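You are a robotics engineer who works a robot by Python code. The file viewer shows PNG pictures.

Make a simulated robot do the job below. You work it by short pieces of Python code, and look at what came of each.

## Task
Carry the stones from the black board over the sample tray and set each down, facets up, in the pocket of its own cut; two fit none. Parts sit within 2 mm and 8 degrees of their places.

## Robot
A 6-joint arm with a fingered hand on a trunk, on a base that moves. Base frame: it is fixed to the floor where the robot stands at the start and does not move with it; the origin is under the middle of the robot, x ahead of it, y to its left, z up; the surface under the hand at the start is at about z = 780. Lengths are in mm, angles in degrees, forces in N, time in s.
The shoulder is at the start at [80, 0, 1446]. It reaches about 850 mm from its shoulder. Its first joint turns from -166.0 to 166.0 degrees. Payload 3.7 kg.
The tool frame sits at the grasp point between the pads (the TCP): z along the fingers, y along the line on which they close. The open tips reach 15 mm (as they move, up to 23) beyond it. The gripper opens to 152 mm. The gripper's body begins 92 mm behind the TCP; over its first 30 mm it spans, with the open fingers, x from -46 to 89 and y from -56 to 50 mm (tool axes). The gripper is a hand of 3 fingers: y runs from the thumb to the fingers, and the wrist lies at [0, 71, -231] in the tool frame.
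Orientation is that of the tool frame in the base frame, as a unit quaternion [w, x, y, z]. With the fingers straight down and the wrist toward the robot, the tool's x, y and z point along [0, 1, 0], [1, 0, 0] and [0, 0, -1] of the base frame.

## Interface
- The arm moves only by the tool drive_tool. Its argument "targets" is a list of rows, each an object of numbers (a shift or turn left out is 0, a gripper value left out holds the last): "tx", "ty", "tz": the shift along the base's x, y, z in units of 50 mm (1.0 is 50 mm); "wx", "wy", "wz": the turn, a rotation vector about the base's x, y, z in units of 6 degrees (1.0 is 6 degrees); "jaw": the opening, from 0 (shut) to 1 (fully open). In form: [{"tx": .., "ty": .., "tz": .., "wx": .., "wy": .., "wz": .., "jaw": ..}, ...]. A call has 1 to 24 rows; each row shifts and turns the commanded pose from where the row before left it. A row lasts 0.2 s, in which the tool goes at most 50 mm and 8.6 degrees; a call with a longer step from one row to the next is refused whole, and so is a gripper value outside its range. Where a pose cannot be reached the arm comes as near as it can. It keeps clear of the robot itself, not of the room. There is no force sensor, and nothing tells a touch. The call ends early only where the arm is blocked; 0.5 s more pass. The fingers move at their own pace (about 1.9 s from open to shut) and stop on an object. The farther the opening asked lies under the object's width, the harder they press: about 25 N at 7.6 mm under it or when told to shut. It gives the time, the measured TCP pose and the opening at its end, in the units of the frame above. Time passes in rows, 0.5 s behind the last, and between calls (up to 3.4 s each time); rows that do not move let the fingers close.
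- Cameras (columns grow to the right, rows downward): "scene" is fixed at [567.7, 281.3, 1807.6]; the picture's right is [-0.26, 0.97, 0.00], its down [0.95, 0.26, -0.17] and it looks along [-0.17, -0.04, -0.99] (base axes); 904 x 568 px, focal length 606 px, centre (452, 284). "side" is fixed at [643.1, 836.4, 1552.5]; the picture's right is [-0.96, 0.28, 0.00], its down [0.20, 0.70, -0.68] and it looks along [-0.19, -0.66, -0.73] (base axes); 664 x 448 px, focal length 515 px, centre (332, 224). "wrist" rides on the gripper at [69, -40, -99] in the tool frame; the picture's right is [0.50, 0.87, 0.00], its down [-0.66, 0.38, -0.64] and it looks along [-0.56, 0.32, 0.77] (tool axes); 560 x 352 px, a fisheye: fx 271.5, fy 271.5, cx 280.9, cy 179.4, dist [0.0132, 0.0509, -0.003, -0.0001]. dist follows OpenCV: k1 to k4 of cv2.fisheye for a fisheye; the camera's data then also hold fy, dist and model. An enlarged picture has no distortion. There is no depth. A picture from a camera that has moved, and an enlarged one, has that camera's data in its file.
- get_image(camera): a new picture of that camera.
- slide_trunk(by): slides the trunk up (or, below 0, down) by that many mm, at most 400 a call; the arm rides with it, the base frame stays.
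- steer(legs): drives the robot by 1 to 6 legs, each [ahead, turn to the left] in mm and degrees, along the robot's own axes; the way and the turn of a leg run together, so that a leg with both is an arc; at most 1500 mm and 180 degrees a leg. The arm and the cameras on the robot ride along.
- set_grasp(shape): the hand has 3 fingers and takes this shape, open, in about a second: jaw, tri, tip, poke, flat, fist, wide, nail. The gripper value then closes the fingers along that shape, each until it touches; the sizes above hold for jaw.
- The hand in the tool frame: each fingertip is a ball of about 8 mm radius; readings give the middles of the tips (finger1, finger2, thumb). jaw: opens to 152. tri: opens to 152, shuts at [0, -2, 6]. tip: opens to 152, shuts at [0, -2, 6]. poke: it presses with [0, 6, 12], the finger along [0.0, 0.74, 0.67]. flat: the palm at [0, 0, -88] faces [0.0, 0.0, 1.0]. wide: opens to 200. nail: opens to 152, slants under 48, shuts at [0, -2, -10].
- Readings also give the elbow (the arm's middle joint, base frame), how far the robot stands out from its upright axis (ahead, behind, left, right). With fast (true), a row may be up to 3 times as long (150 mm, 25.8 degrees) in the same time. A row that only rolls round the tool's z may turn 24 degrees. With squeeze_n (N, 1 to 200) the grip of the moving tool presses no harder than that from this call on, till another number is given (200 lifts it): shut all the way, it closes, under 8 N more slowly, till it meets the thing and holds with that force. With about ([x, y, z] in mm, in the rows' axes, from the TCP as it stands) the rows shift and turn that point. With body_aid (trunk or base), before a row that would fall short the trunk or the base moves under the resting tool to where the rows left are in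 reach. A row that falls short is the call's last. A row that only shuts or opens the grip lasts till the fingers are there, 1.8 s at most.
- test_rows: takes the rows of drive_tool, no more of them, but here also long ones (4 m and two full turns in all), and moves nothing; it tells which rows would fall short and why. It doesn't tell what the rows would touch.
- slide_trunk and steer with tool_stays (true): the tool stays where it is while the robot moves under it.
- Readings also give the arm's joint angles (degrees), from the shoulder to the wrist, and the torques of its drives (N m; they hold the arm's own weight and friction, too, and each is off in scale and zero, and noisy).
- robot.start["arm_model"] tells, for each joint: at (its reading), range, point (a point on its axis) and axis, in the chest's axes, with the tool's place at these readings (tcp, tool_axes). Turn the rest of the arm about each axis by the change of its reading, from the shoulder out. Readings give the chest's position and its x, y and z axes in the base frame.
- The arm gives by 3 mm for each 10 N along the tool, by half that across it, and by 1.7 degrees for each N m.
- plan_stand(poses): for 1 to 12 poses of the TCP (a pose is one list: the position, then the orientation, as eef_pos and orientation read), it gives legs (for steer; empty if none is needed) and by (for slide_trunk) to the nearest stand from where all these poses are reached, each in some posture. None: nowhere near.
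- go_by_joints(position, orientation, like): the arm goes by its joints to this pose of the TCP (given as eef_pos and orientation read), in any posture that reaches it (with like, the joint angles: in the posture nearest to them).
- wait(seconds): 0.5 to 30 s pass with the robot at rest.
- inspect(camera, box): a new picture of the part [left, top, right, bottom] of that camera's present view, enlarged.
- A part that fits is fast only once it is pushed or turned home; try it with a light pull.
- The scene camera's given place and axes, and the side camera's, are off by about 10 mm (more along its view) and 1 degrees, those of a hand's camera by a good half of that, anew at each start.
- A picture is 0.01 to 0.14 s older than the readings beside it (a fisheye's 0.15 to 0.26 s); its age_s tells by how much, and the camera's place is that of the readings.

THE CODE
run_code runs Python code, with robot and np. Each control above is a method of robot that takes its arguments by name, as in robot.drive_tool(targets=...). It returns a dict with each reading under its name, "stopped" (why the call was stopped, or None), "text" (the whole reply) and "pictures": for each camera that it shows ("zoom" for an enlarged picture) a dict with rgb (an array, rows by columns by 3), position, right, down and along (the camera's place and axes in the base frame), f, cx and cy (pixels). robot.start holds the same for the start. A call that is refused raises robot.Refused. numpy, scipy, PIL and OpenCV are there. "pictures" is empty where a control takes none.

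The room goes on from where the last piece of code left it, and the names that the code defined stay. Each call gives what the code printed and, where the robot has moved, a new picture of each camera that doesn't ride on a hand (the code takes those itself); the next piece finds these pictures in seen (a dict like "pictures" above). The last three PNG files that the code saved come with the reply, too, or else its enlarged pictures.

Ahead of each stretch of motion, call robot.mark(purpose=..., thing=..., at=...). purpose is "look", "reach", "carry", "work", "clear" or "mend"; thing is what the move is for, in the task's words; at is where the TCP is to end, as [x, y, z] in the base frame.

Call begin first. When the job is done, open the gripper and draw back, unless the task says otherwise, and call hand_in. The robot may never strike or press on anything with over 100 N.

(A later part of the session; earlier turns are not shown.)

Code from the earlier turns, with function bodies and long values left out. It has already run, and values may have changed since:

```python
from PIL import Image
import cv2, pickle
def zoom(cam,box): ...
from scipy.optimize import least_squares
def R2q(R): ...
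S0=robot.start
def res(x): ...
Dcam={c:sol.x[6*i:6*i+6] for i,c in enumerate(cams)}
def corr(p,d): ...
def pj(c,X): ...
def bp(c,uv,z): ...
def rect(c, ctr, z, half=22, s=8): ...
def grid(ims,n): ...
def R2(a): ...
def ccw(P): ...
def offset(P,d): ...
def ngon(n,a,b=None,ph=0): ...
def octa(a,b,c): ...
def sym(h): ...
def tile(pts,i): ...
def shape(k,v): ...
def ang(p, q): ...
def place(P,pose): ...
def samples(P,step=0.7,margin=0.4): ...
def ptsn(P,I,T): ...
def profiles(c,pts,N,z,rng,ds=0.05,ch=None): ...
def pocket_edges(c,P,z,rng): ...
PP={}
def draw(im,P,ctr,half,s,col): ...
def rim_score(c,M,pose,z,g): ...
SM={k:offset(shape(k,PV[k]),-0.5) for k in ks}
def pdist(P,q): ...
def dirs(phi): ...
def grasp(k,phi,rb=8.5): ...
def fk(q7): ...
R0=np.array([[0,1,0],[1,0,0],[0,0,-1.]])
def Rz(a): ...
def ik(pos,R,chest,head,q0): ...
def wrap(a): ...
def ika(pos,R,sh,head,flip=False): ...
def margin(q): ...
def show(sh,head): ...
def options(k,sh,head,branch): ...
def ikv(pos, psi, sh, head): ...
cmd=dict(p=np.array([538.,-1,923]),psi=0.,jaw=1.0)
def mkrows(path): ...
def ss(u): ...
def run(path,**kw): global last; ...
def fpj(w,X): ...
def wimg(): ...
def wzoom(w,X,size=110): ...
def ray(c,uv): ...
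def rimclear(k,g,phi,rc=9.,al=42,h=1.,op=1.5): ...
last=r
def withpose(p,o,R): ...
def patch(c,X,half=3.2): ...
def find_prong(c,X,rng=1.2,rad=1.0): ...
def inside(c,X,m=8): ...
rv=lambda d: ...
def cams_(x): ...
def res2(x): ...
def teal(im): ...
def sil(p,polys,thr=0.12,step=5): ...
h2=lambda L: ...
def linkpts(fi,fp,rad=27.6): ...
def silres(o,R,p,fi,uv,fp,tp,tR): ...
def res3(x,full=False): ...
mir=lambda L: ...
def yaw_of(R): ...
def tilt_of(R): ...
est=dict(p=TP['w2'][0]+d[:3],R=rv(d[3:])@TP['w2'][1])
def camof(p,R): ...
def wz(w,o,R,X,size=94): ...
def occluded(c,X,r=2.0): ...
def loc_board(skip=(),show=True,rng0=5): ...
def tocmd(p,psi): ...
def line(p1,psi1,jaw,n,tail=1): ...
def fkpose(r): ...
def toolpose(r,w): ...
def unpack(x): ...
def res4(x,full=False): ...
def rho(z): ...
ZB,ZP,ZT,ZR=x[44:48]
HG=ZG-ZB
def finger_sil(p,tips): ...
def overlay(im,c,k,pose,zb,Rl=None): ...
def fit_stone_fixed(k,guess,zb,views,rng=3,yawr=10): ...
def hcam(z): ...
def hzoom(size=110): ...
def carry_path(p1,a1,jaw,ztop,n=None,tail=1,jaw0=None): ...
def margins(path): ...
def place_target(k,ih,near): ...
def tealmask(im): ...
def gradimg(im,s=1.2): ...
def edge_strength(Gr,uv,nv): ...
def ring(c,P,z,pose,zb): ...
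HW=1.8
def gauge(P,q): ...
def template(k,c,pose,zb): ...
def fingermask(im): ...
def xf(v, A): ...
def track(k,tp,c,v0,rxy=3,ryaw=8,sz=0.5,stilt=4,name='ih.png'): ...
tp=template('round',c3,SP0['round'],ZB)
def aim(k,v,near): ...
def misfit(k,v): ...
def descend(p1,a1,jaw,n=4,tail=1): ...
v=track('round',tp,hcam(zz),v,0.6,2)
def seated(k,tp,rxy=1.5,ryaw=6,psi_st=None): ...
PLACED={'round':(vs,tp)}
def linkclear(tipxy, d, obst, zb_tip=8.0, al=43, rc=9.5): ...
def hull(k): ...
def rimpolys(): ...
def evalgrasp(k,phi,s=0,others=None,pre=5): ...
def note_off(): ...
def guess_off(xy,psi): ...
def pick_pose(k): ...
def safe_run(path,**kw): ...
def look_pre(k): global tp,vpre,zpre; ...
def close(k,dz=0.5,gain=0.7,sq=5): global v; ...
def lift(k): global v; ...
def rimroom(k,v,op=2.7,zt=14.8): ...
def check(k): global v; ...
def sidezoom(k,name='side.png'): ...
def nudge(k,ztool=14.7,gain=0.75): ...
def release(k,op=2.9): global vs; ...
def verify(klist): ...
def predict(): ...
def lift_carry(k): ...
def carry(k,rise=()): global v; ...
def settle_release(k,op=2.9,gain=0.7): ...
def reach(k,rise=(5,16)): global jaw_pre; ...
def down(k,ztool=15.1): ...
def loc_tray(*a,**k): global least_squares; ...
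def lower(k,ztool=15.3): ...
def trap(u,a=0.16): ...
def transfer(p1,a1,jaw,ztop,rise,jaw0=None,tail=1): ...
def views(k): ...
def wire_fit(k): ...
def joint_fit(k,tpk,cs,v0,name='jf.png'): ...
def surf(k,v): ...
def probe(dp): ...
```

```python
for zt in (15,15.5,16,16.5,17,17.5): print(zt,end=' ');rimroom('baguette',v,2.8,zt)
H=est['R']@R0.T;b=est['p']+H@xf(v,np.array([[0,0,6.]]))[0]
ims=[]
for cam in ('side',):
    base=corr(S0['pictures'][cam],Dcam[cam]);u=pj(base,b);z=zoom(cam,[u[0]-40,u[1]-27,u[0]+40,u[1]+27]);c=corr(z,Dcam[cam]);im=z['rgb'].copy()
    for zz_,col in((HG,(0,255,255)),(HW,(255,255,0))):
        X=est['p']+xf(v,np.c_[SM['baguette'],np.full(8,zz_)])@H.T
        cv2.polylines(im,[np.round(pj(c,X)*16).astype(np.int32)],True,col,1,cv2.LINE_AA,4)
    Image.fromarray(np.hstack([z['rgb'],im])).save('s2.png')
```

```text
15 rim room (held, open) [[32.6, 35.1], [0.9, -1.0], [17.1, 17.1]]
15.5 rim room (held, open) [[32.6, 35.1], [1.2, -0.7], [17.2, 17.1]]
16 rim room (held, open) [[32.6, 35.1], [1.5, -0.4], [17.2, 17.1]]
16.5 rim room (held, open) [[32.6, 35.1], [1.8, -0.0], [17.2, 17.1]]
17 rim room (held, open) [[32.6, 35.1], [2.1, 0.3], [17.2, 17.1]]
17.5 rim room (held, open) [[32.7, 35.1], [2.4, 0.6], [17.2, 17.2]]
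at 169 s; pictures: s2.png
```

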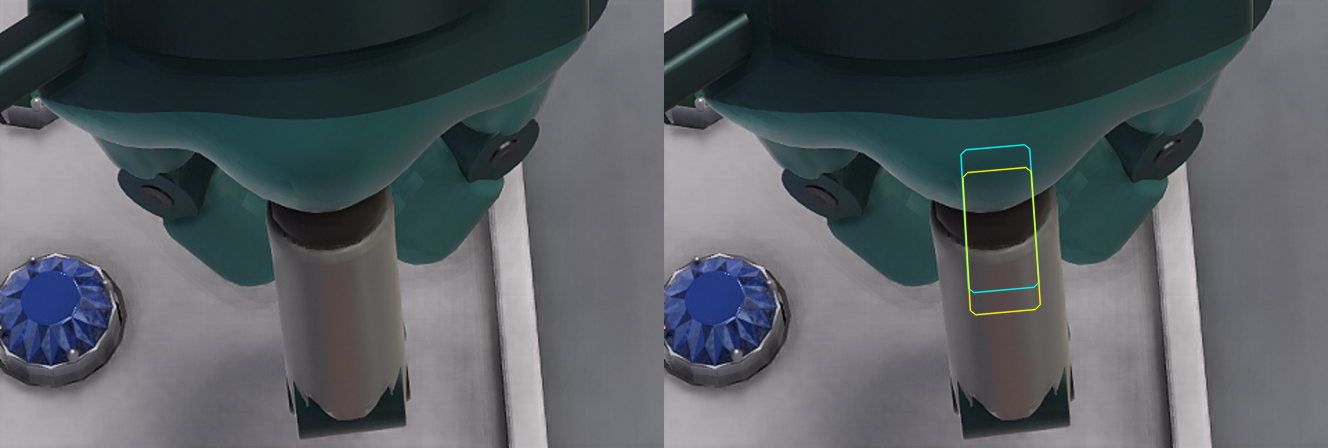

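```python
lower('baguette',15.6)
print(v)
```

```text
misfit [ 1.01 -0.74] yaw 0.30 stone bottom over tray 18.55 tool over tray 33.64
t 170.8 stopped None pos [584.3, 449.5, 813.1] dpos [-0.37  1.26 -1.3 ] drot [-0.01 -0.11  0.06] grip 12.7 tips [[13.3, 7.4, 6.7], [-12.7, 6.7, 6.4], [-0.3, -12.8, 5.3]] chest [156.2, 255.4, 1445.6]
fk-cmd [-0.51  0.69 -0.7 ]
tray fix: {'oval': (10, 0.03, 0.08), 'pear': (25, 0.01, 0.03), 'emerald': (33, 0.0, 0.03), 'round': (21, 0.04, 0.04)} corr [-1.01  0.37  0.13  0.   -0.    0.07] tool [583.1  445.65 813.06] yaw -99.42 tilt [ 0.09 -0.12] off [-1.57 -2.6  -1.34]
track baguette [  8.42   0.01 178.38 -15.11   1.21   1.26] score 0.57 n 1392 of 2643 [np.float64(0.56), np.float64(0.56), np.float64(0.57)]
misfit [-0.71  0.09] yaw -0.14 stone bottom over tray 0.61 tool over tray 15.73
[  8.42   0.01 178.38 -15.11   1.21   1.26]
at 171 s; pictures: scene, side, ih.png, side.png
```

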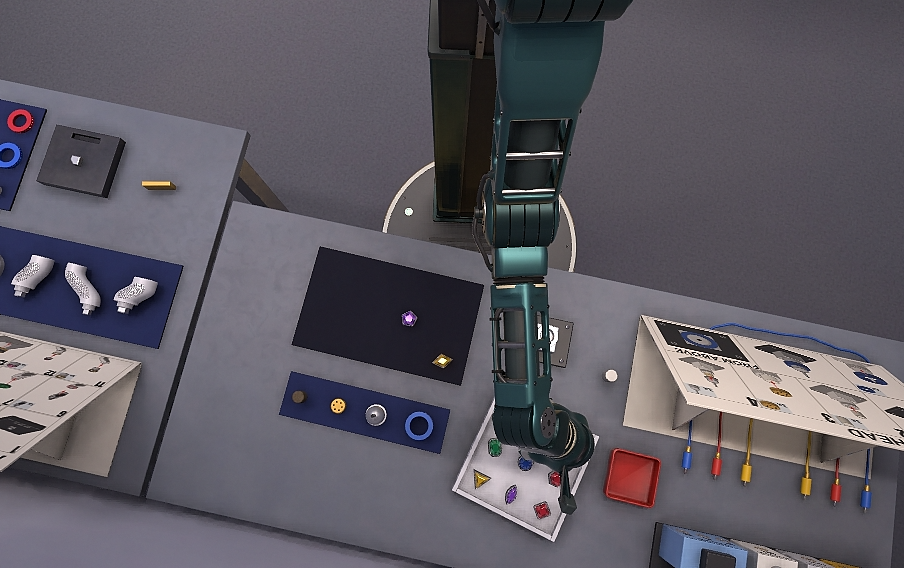

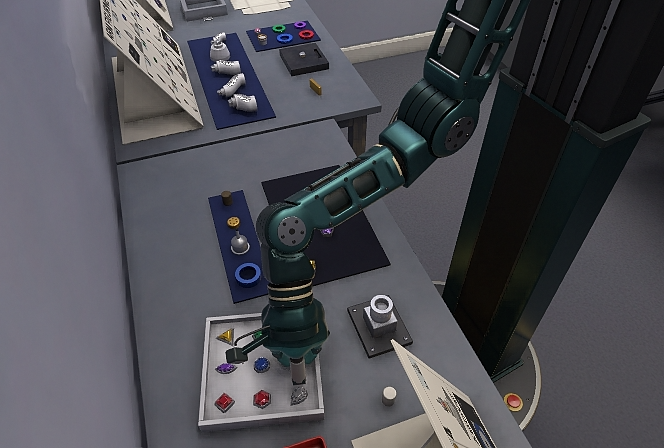

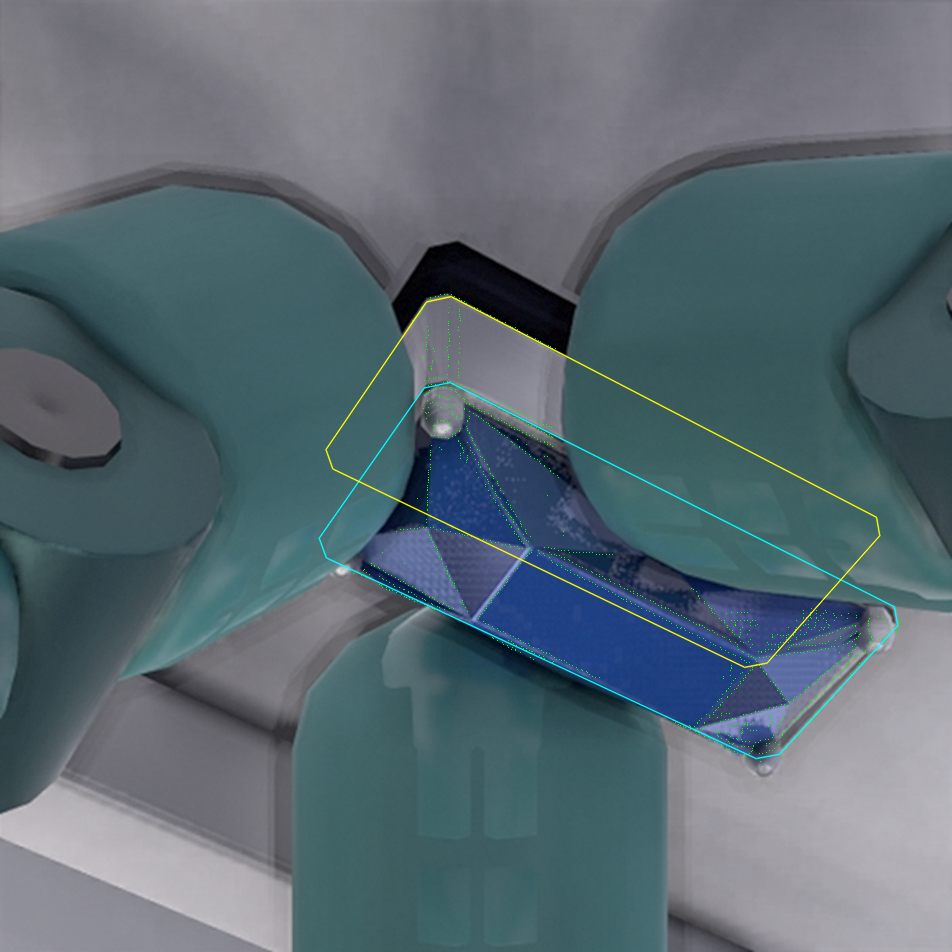

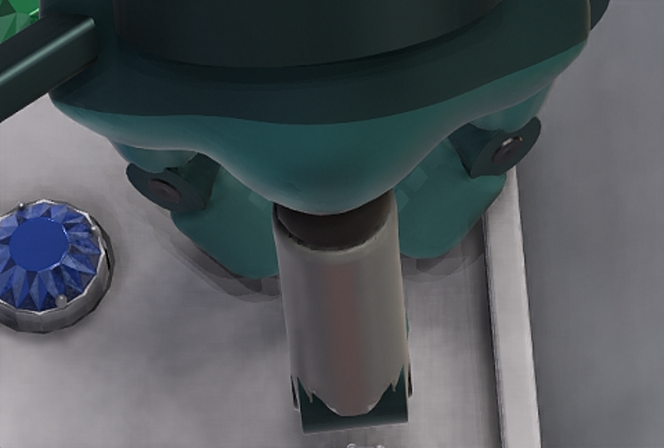

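```python
p1=cmd['p']+np.array([0.5,-0.05,-0.3]);robot.mark(purpose='carry',thing='baguette stone',at=[float(q) for q in p1])
run([(p1,cmd['psi'],0.0)]*3)
d,da=check('baguette')
if np.linalg.norm(d)<0.7 and abs(da)<2: release('baguette',2.8)
else: print('not released')
```

```text
t 171.5 stopped None pos [584.7, 450.8, 813.6] dpos [-0.47  2.61 -0.5 ] drot [-0.01 -0.11  0.06] grip 12.7 tips [[13.3, 7.4, 6.7], [-12.7, 6.7, 6.4], [-0.3, -12.8, 5.3]] chest [156.2, 255.4, 1445.6]
fk-cmd [ 0.06  0.94 -0.52]
tray fix: {'oval': (10, 0.05, 0.11), 'pear': (25, -0.0, 0.0), 'emerald': (32, -0.0, 0.01), 'round': (21, 0.04, 0.04)} corr [ 0.28  0.27  0.22  0.   -0.    0.06] tool [583.89 445.87 812.98] yaw -99.42 tilt [ 0.07 -0.14] off [-1.29 -2.32 -1.12]
track baguette [  8.43  -0.01 178.39 -15.14   1.19   1.26] score 0.57 n 1384 of 2643 [np.float64(0.57), np.float64(0.57), np.float64(0.57)]
misfit [0.06 0.3 ] yaw -0.13 stone bottom over tray 0.51 tool over tray 15.66
t 172.7 stopped None pos [585.1, 449.9, 815.4] dpos [-0.07  1.71 -0.2 ] drot [-0.01 -0.11  0.06] grip 16.1 tips [[14.4, 7.5, 6.0], [-14.3, 7.6, 6.4], [-0.3, -16.1, 6.2]] chest [156.2, 255.4, 1445.6]
radii [16.24 16.19 16.1 ] asked 16.9
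tray fix: {'oval': (12, -0.0, 0.08), 'pear': (25, 0.0, 0.01), 'emerald': (31, -0.04, 0.04), 'round': (21, 0.08, 0.08), 'triangle': (58, 0.0, 0.04)} corr [ 0.22  0.12 -0.92  0.   -0.    0.09] tool [584.11 445.99 813.57] yaw -99.41 tilt [ 0.09 -0.11] off [-1.06 -2.2  -2.03]
track baguette [581.05 435.98  86.59 792.97   0.22   0.61] score 0.26 n 1198 of 2643 [np.float64(0.26), np.float64(0.26), np.float64(0.25)]
seat baguette dxy [-1.57 -1.39] dyaw 7.5 bottom -4.36 tilt [0.22 0.61]
at 173 s; pictures: scene, side, ih.png, side.png
```

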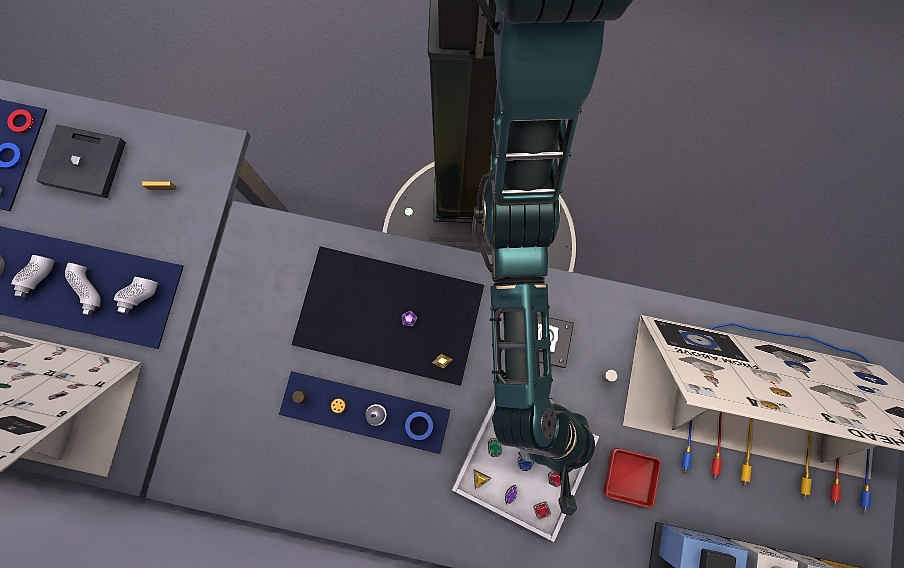

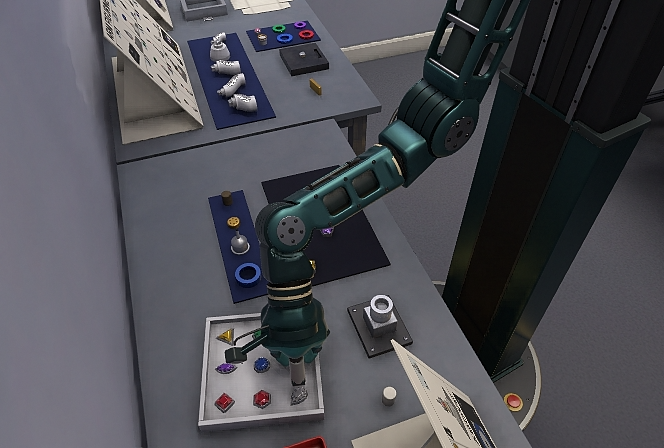

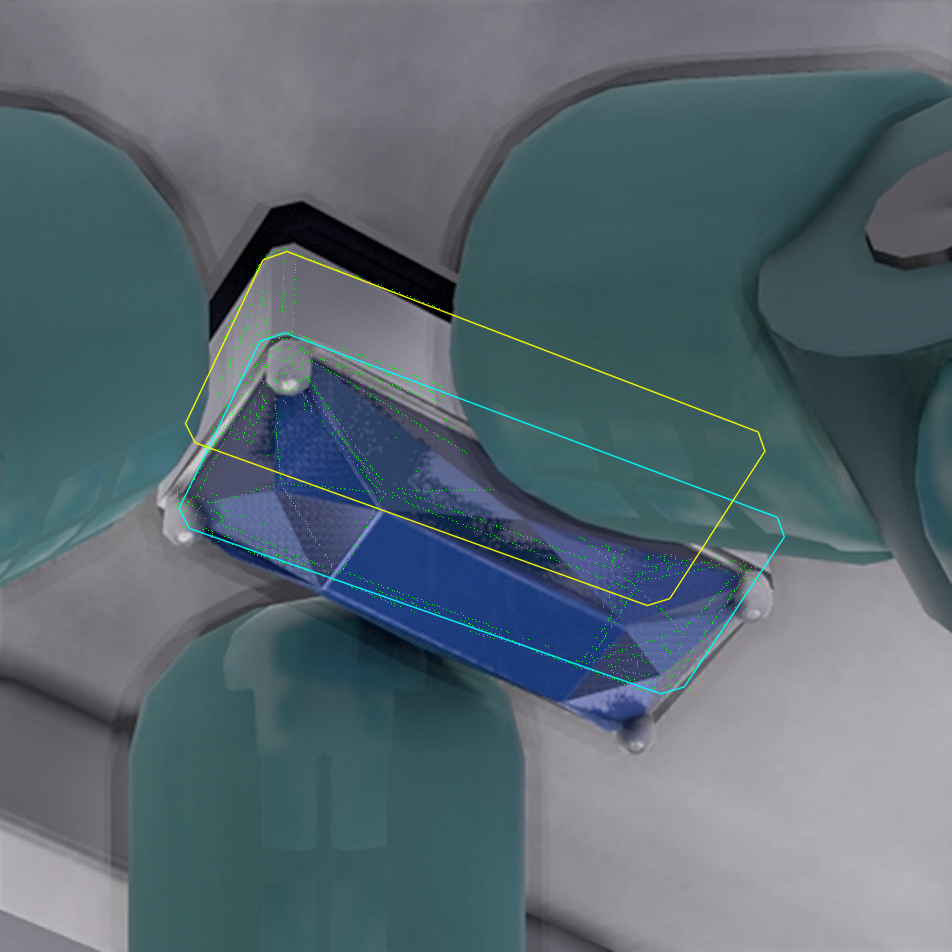

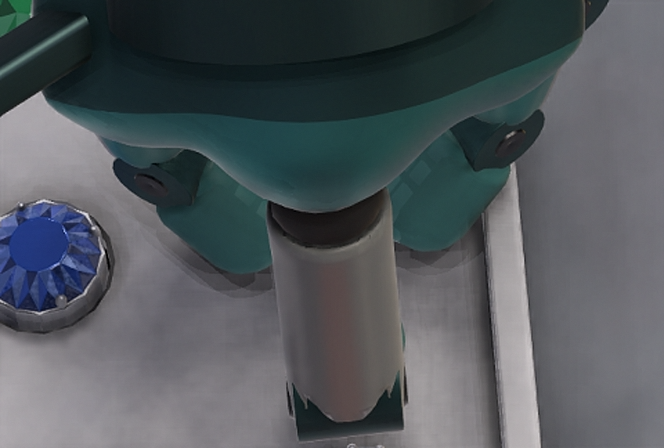

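```python
loc_tray(2,show=False)
o,Rc=camof(est['p'],est['R']);w=wimg();z=wz(w,o,Rc,np.r_[PP['baguette'][:2],ZT+5],94);c=withpose(z,o,Rc)
for zb,nm in((ZT-0.5,'a.png'),(ZT-4.6,'b.png')):
    vv=track('baguette',tp,c,[PP['baguette'][0],PP['baguette'][1],79.0,zb,0,0],1.2,2,sz=3,stilt=8,name=nm)
    print(vv[:2]-PP['baguette'][:2],vv[3]-ZT)
r=robot.get_image(camera='wrist');print({k:r[k] for k in r if k not in('pictures',)})
```

```text
tray fix: {'oval': (12, -0.0, 0.1), 'pear': (25, 0.0, 0.0), 'emerald': (31, -0.0, 0.04), 'round': (21, 0.0, 0.04)} corr [-0.04 -0.01 -0.05  0.   -0.    0.05] tool [584.07 445.98 813.52] yaw -99.45 tilt [ 0.09 -0.11] off [-1.11 -2.22 -2.09]
track baguette [582.5  437.36  79.51 797.7    1.16  -1.03] score 0.59 n 1821 of 2643 [np.float64(0.59), np.float64(0.59), np.float64(0.59)]
[-0.12 -0.01] 0.37343607418711144
track baguette [582.39 436.32  78.83 793.62   2.22  -2.95] score 0.18 n 933 of 2643 [np.float64(0.16), np.float64(0.18), np.float64(0.16)]
[-0.23 -1.05] -3.7061908038431284
{'stopped': None, 'text': 'taken', 'taken': ''}
at 173 s; pictures: a.png, b.png
```

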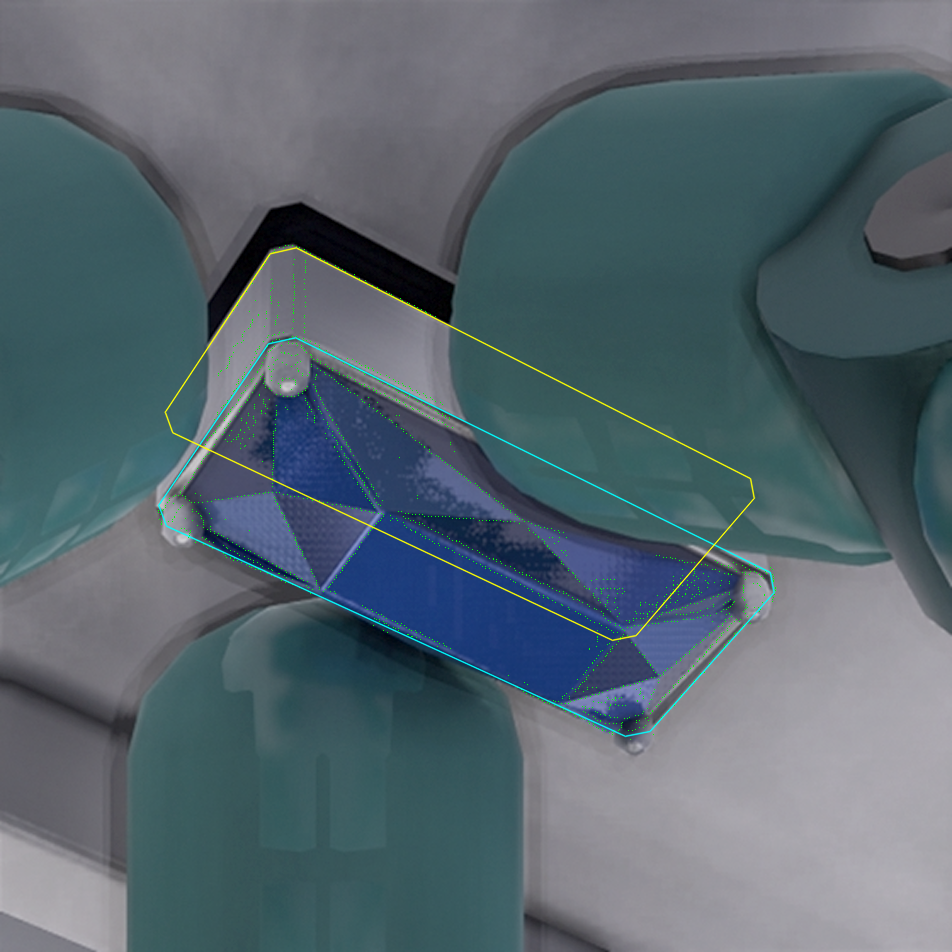

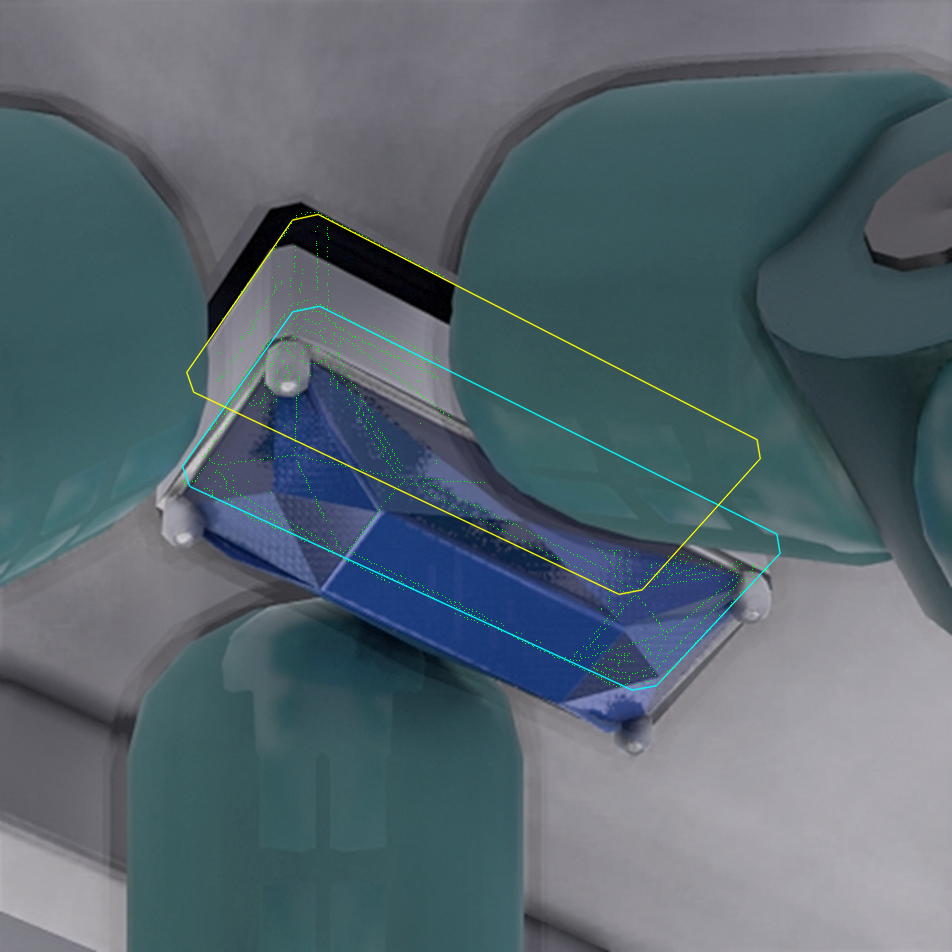

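```python
jaw=cmd['jaw']+3.2/152;p1=cmd['p']+np.array([0.15,0,1.0])
robot.mark(purpose='clear',thing='baguette stone',at=[float(q) for q in p1])
run([(p1,cmd['psi'],jaw)]*3);print('radii',np.linalg.norm(np.array(last['fingertips'])[:,:2],axis=1),'asked',jaw*76+8)
loc_tray(2,show=False);vs=seated('baguette',tp,psi_st=79.2,ryaw=2);PLACED['baguette']=(vs,tp);sidezoom('baguette')
```

```text
t 173.4 stopped None pos [585.0, 449.8, 815.3] dpos [-0.32  1.61 -1.3 ] drot [-0.01 -0.11  0.06] grip 20.4 tips [[16.0, 9.1, 6.0], [-16.6, 9.0, 6.4], [0.1, -17.7, 6.0]] chest [156.1, 255.3, 1445.6]
radii [18.41 18.88 17.7 ] asked 18.527512342335157
tray fix: {'oval': (13, 0.01, 0.07), 'pear': (25, 0.0, 0.04), 'emerald': (31, -0.03, 0.03), 'round': (21, 0.04, 0.04), 'triangle': (58, 0.01, 0.01)} corr [-0.3  -0.1   0.35  0.   -0.    0.1 ] tool [583.92 445.87 814.87] yaw -99.40 tilt [ 0.09 -0.11] off [-1.4  -2.32 -1.73]
track baguette [582.38 437.02  80.75 791.86  -0.02  -1.52] score 0.63 n 1798 of 2643 [np.float64(0.63), np.float64(0.63), np.float64(0.63)]
seat baguette dxy [-0.24 -0.35] dyaw 1.7 bottom -5.46 tilt [-0.02 -1.52]
at 173 s; pictures: scene, side, ih.png, side.png
```

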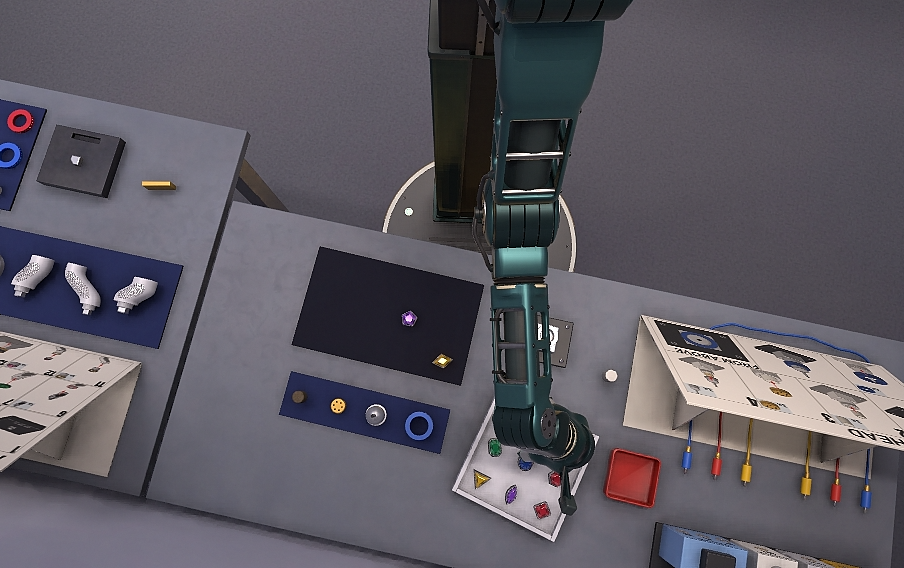

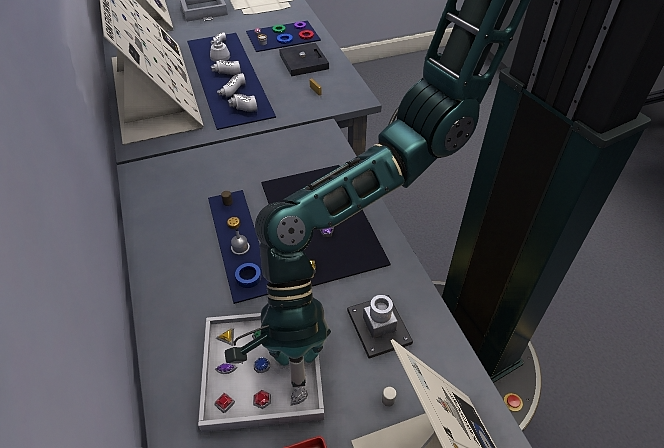

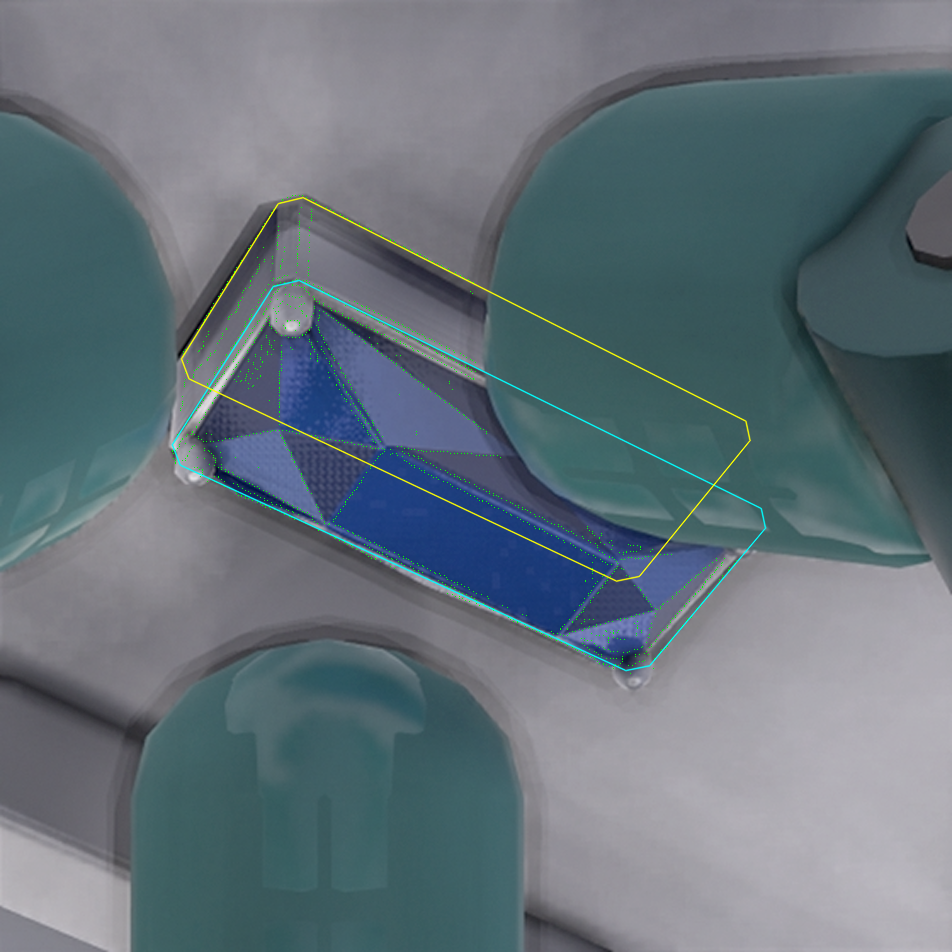

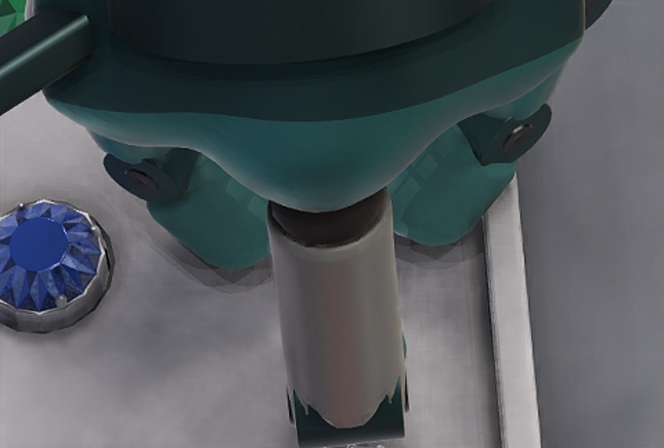

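```python
p0=cmd['p'].copy();a0=cmd['psi'];j0=cmd['jaw'];p1=np.array([460.,330.,945.])
path=[(p0+[0,0,5],a0,j0),(p0+[0,0,17],a0,j0),(p0+[0,0,38],a0,j0)]
n=7
for i in range(1,n+1):
    u=i/n;s=ss(u);z=p0[2]+38+(p1[2]-p0[2]-38)*(1-(1-u)**2)
    path.append((np.r_[(p0+s*(p1-p0))[:2],z],a0,min(1.0,j0+(1-j0)*u*1.15)))
path+=[path[-1]]
robot.mark(purpose='clear',thing='sample tray',at=[float(q) for q in p1]);safe_run(path)
ims=[]
for k in PLACED: ims+=wire_fit(k)
Image.fromarray(grid(ims,6)).save('wf.png')
```

```text
margins [47, 45, 41, 36, 30, 25, 20, 16, 12, 11, 11]
t 176.1 stopped None pos [458.8, 329.2, 945.4] dpos [-1.2 -0.8  0.4] drot [-0.01 -0.11  0.06] grip 112.3 tips [[58.0, 33.4, 7.5], [-57.3, 32.7, 7.4], [-0.4, -68.1, 5.8]] chest [156.1, 255.3, 1445.6]
round dxy [ 0.08 -0.07] dyaw -2.4 bottom -5.11 score 1.15
triangle dxy [0.8  0.18] dyaw 1.5 bottom -5.01 score 1.24
marquise dxy [0.9  0.47] dyaw -0.4 bottom -5.13 score 1.13
hexagon dxy [0.41 0.07] dyaw 1.4 bottom -5.02 score 1.19
square dxy [ 0.22 -0.57] dyaw -0.1 bottom -5.18 score 1.23
emerald dxy [-0.14  0.47] dyaw -0.2 bottom -4.78 score 1.26
oval dxy [-0.06 -0.41] dyaw -0.6 bottom -4.70 score 1.16
pear dxy [ 0.22 -0.09] dyaw 2.1 bottom -4.33 score 1.11
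baguette dxy [ 0.02 -0.22] dyaw 0.7 bottom -4.92 score 1.30
at 177 s; pictures: scene, side, wf.png
```

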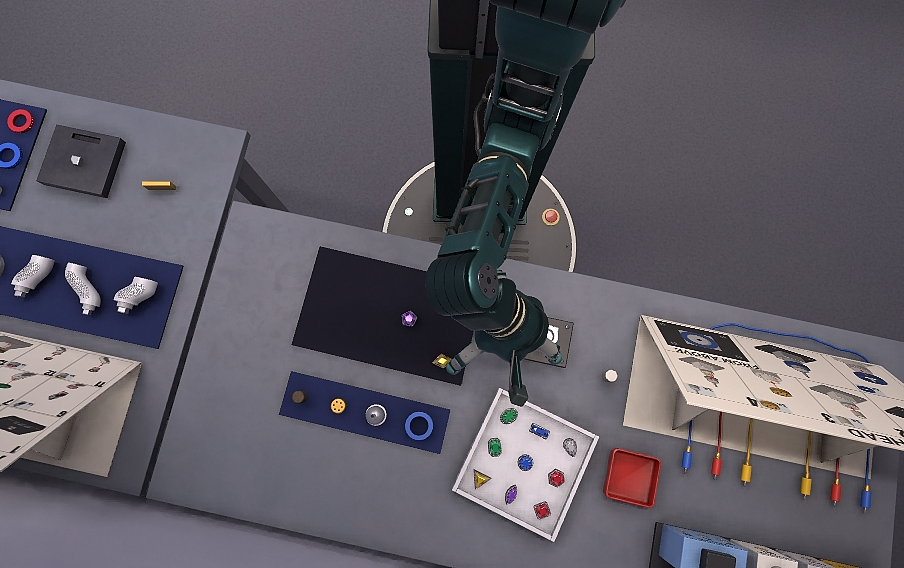

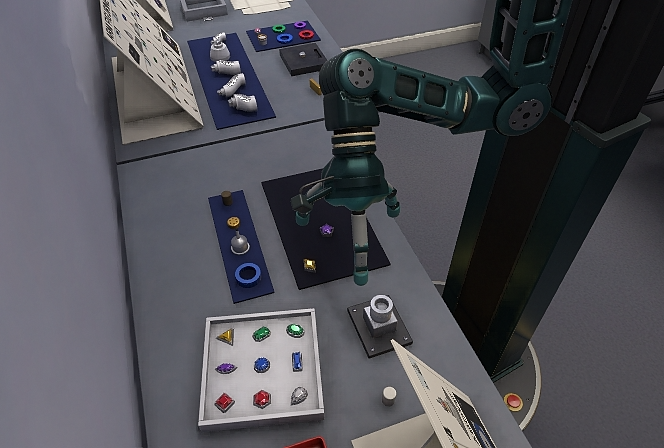

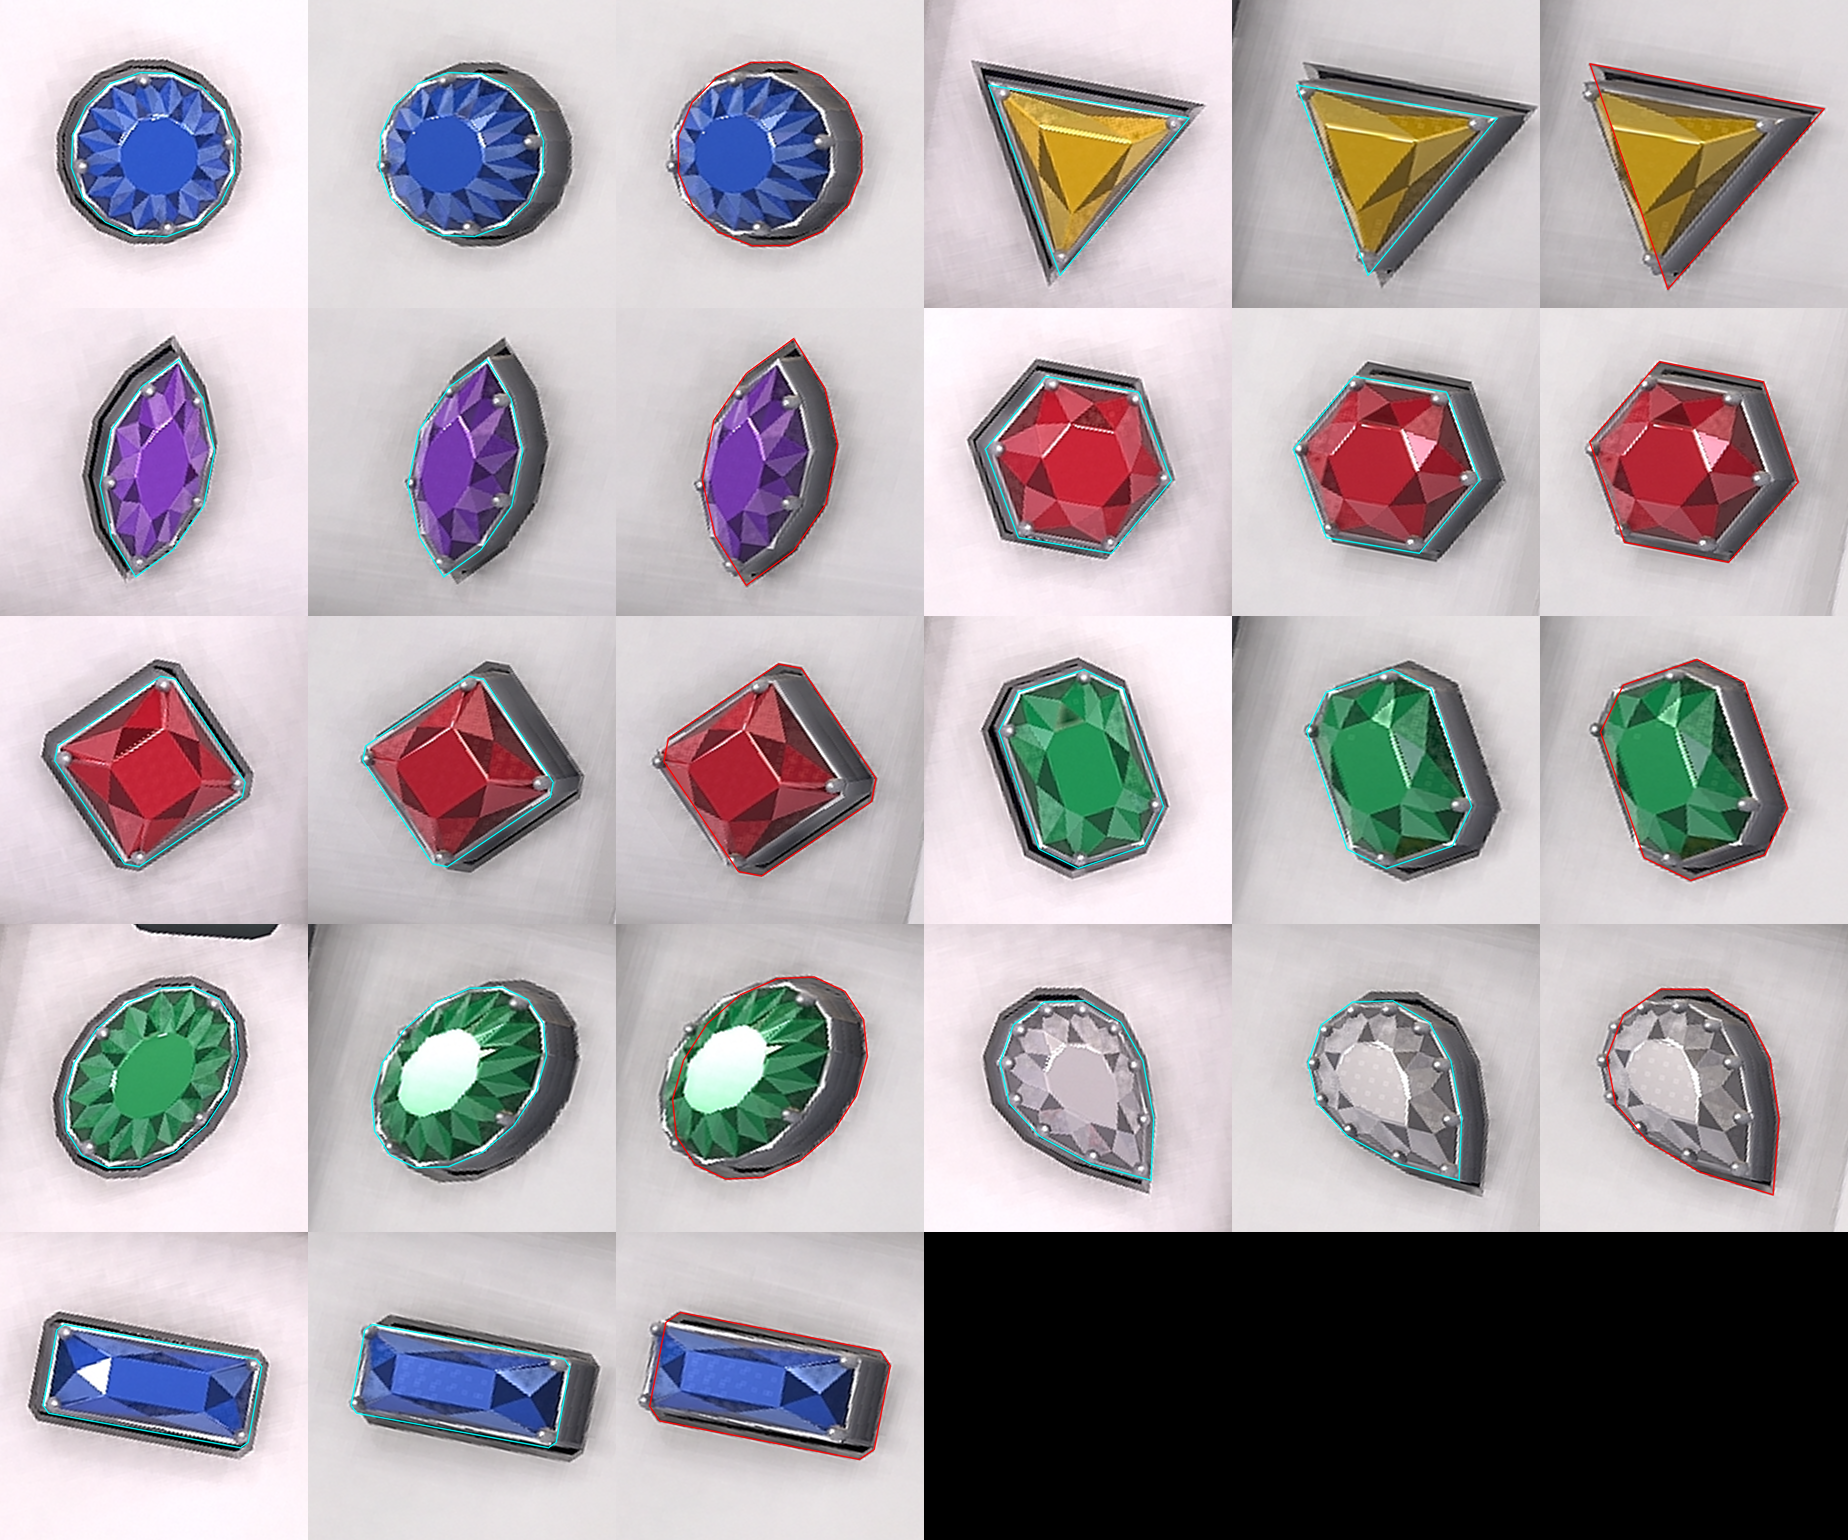

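```python
try:
    vj=joint_fit('pear',PLACED['pear'][1],views('pear'),np.r_[PP['pear'][:2]+[0.2,-0.1],PLACED['pear'][0][2],ZT-4.5,0,0]);print('pear',vj[:2]-PP['pear'][:2],vj[3]-ZT,vj[4:])
except Exception as e: print('jf',repr(e))
out=[]
for cam in('scene','side'):
    a=S0['pictures'][cam]['rgb'];b=robot.get_image(camera=cam)['pictures'][cam]['rgb']
    d=np.abs(cv2.GaussianBlur(a,(0,0),1).astype(int)-cv2.GaussianBlur(b,(0,0),1).astype(int)).max(2);d=np.clip(d*4,0,255).astype(np.uint8)
    Image.fromarray(np.hstack([a,np.dstack([d]*3)])).save('diff_%s.png'%cam)
```

```text
-1.228 [ 592.92  491.56 -323.39  792.69    3.4    -1.62]
-1.228 [ 592.92  491.56 -323.38  792.68    3.47   -1.7 ]
-1.228 [ 592.91  491.56 -323.49  792.67    3.5    -1.51]
-1.228 [ 592.92  491.56 -323.45  792.69    3.48   -1.56]
pear [0.25 0.04] -4.636570670577953 [ 3.4  -1.62]
at 177 s; pictures: jf.png, diff_scene.png, diff_side.png
```

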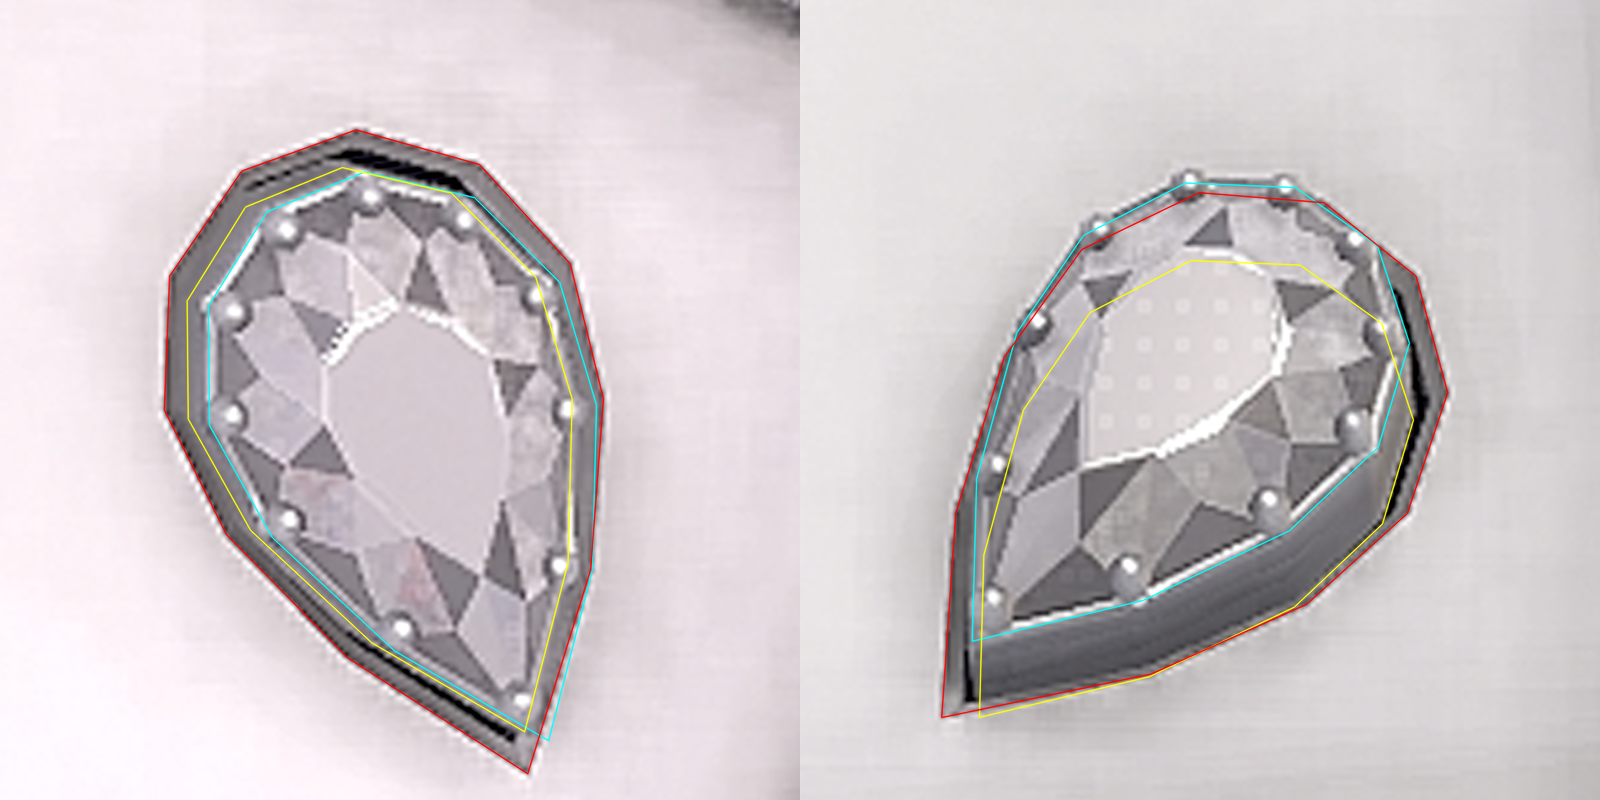

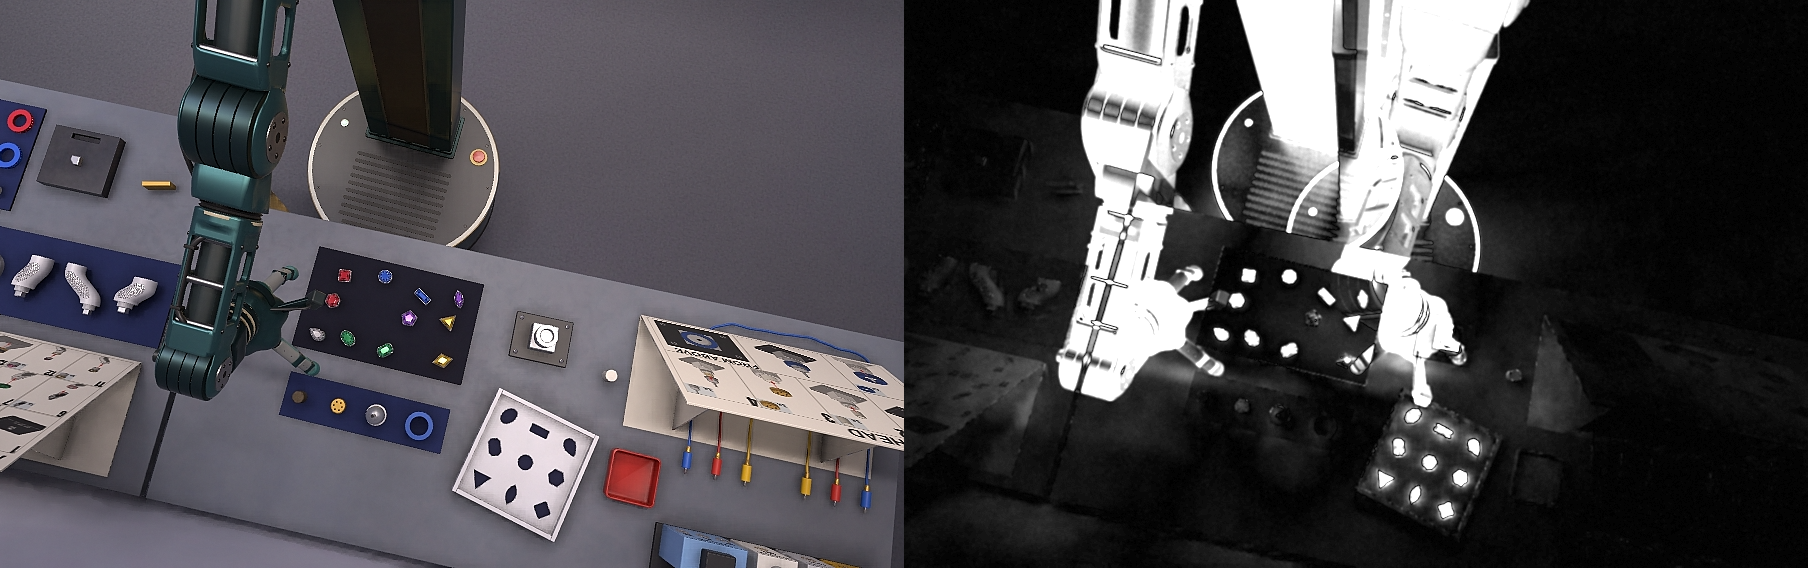

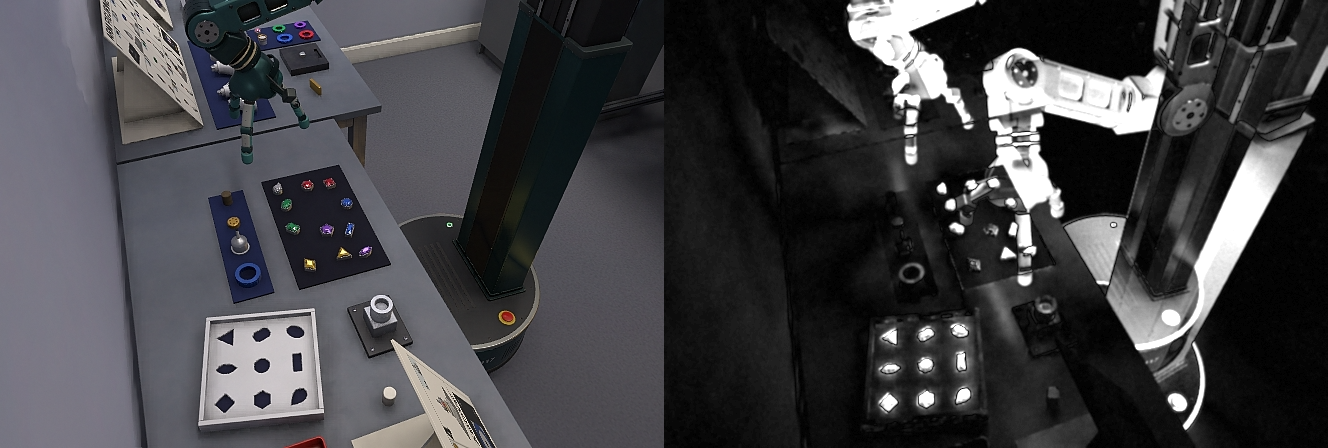

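```python
cs=views('pear');k='pear'
A=np.array([(522,701),(559,566),(568,410),(537,296),(464,219),(370,197),(287,231),(234,312),(233,414),(290,520),(402,629)],float)
B=np.array([(993,597),(1129,565),(1268,498),(1353,421),(1380,328),(1355,238),(1284,185),(1190,180),(1100,225),(1037,320),(997,463)],float)-[800,0]
U=[]
for c,P in zip(cs,(A,B)):
    u0=pj(c,np.r_[PP[k][:2],ZT+3]);s=c['f']/np.linalg.norm(np.r_[PP[k][:2],ZT]-c['o']);S=800/(44*s);U.append((P-400)/S+u0)
X=[]
for a,b in zip(*U):
    so=least_squares(lambda x:np.r_[pj(cs[0],x)-a,pj(cs[1],x)-b],np.r_[PP[k][:2],ZT+5]);X.append(so.x);print(so.x-np.r_[PP[k][:2],ZT],round(np.abs(so.fun).max(),2))
X=np.array(X);co=np.linalg.lstsq(np.c_[X[:,:2]-PP[k][:2],np.ones(len(X))],X[:,2]-ZT,rcond=None)[0];print('tilt',np.degrees(co[:2]),'height',co[2])
```

```text
[12.96  8.78  6.55] 0.01
[5.88 9.11 6.51] 0.01
[-1.85  7.76  6.65] 0.1
[-7.06  4.95  6.5 ] 0.03
[-9.76  0.43  6.34] 0.3
[-9.66 -4.59  6.6 ] 0.0
[-6.84 -8.4   6.74] 0.08
[ -2.18 -10.11   6.67] 0.04
[ 2.88 -9.01  6.75] 0.13
[ 7.27 -4.93  6.72] 0.06
[11.08  1.94  6.63] 0.03
tilt [ 0.42 -0.7 ] height 6.598363266120686
at 177 s; pictures: 993_zoom.png, 994_zoom.png
```

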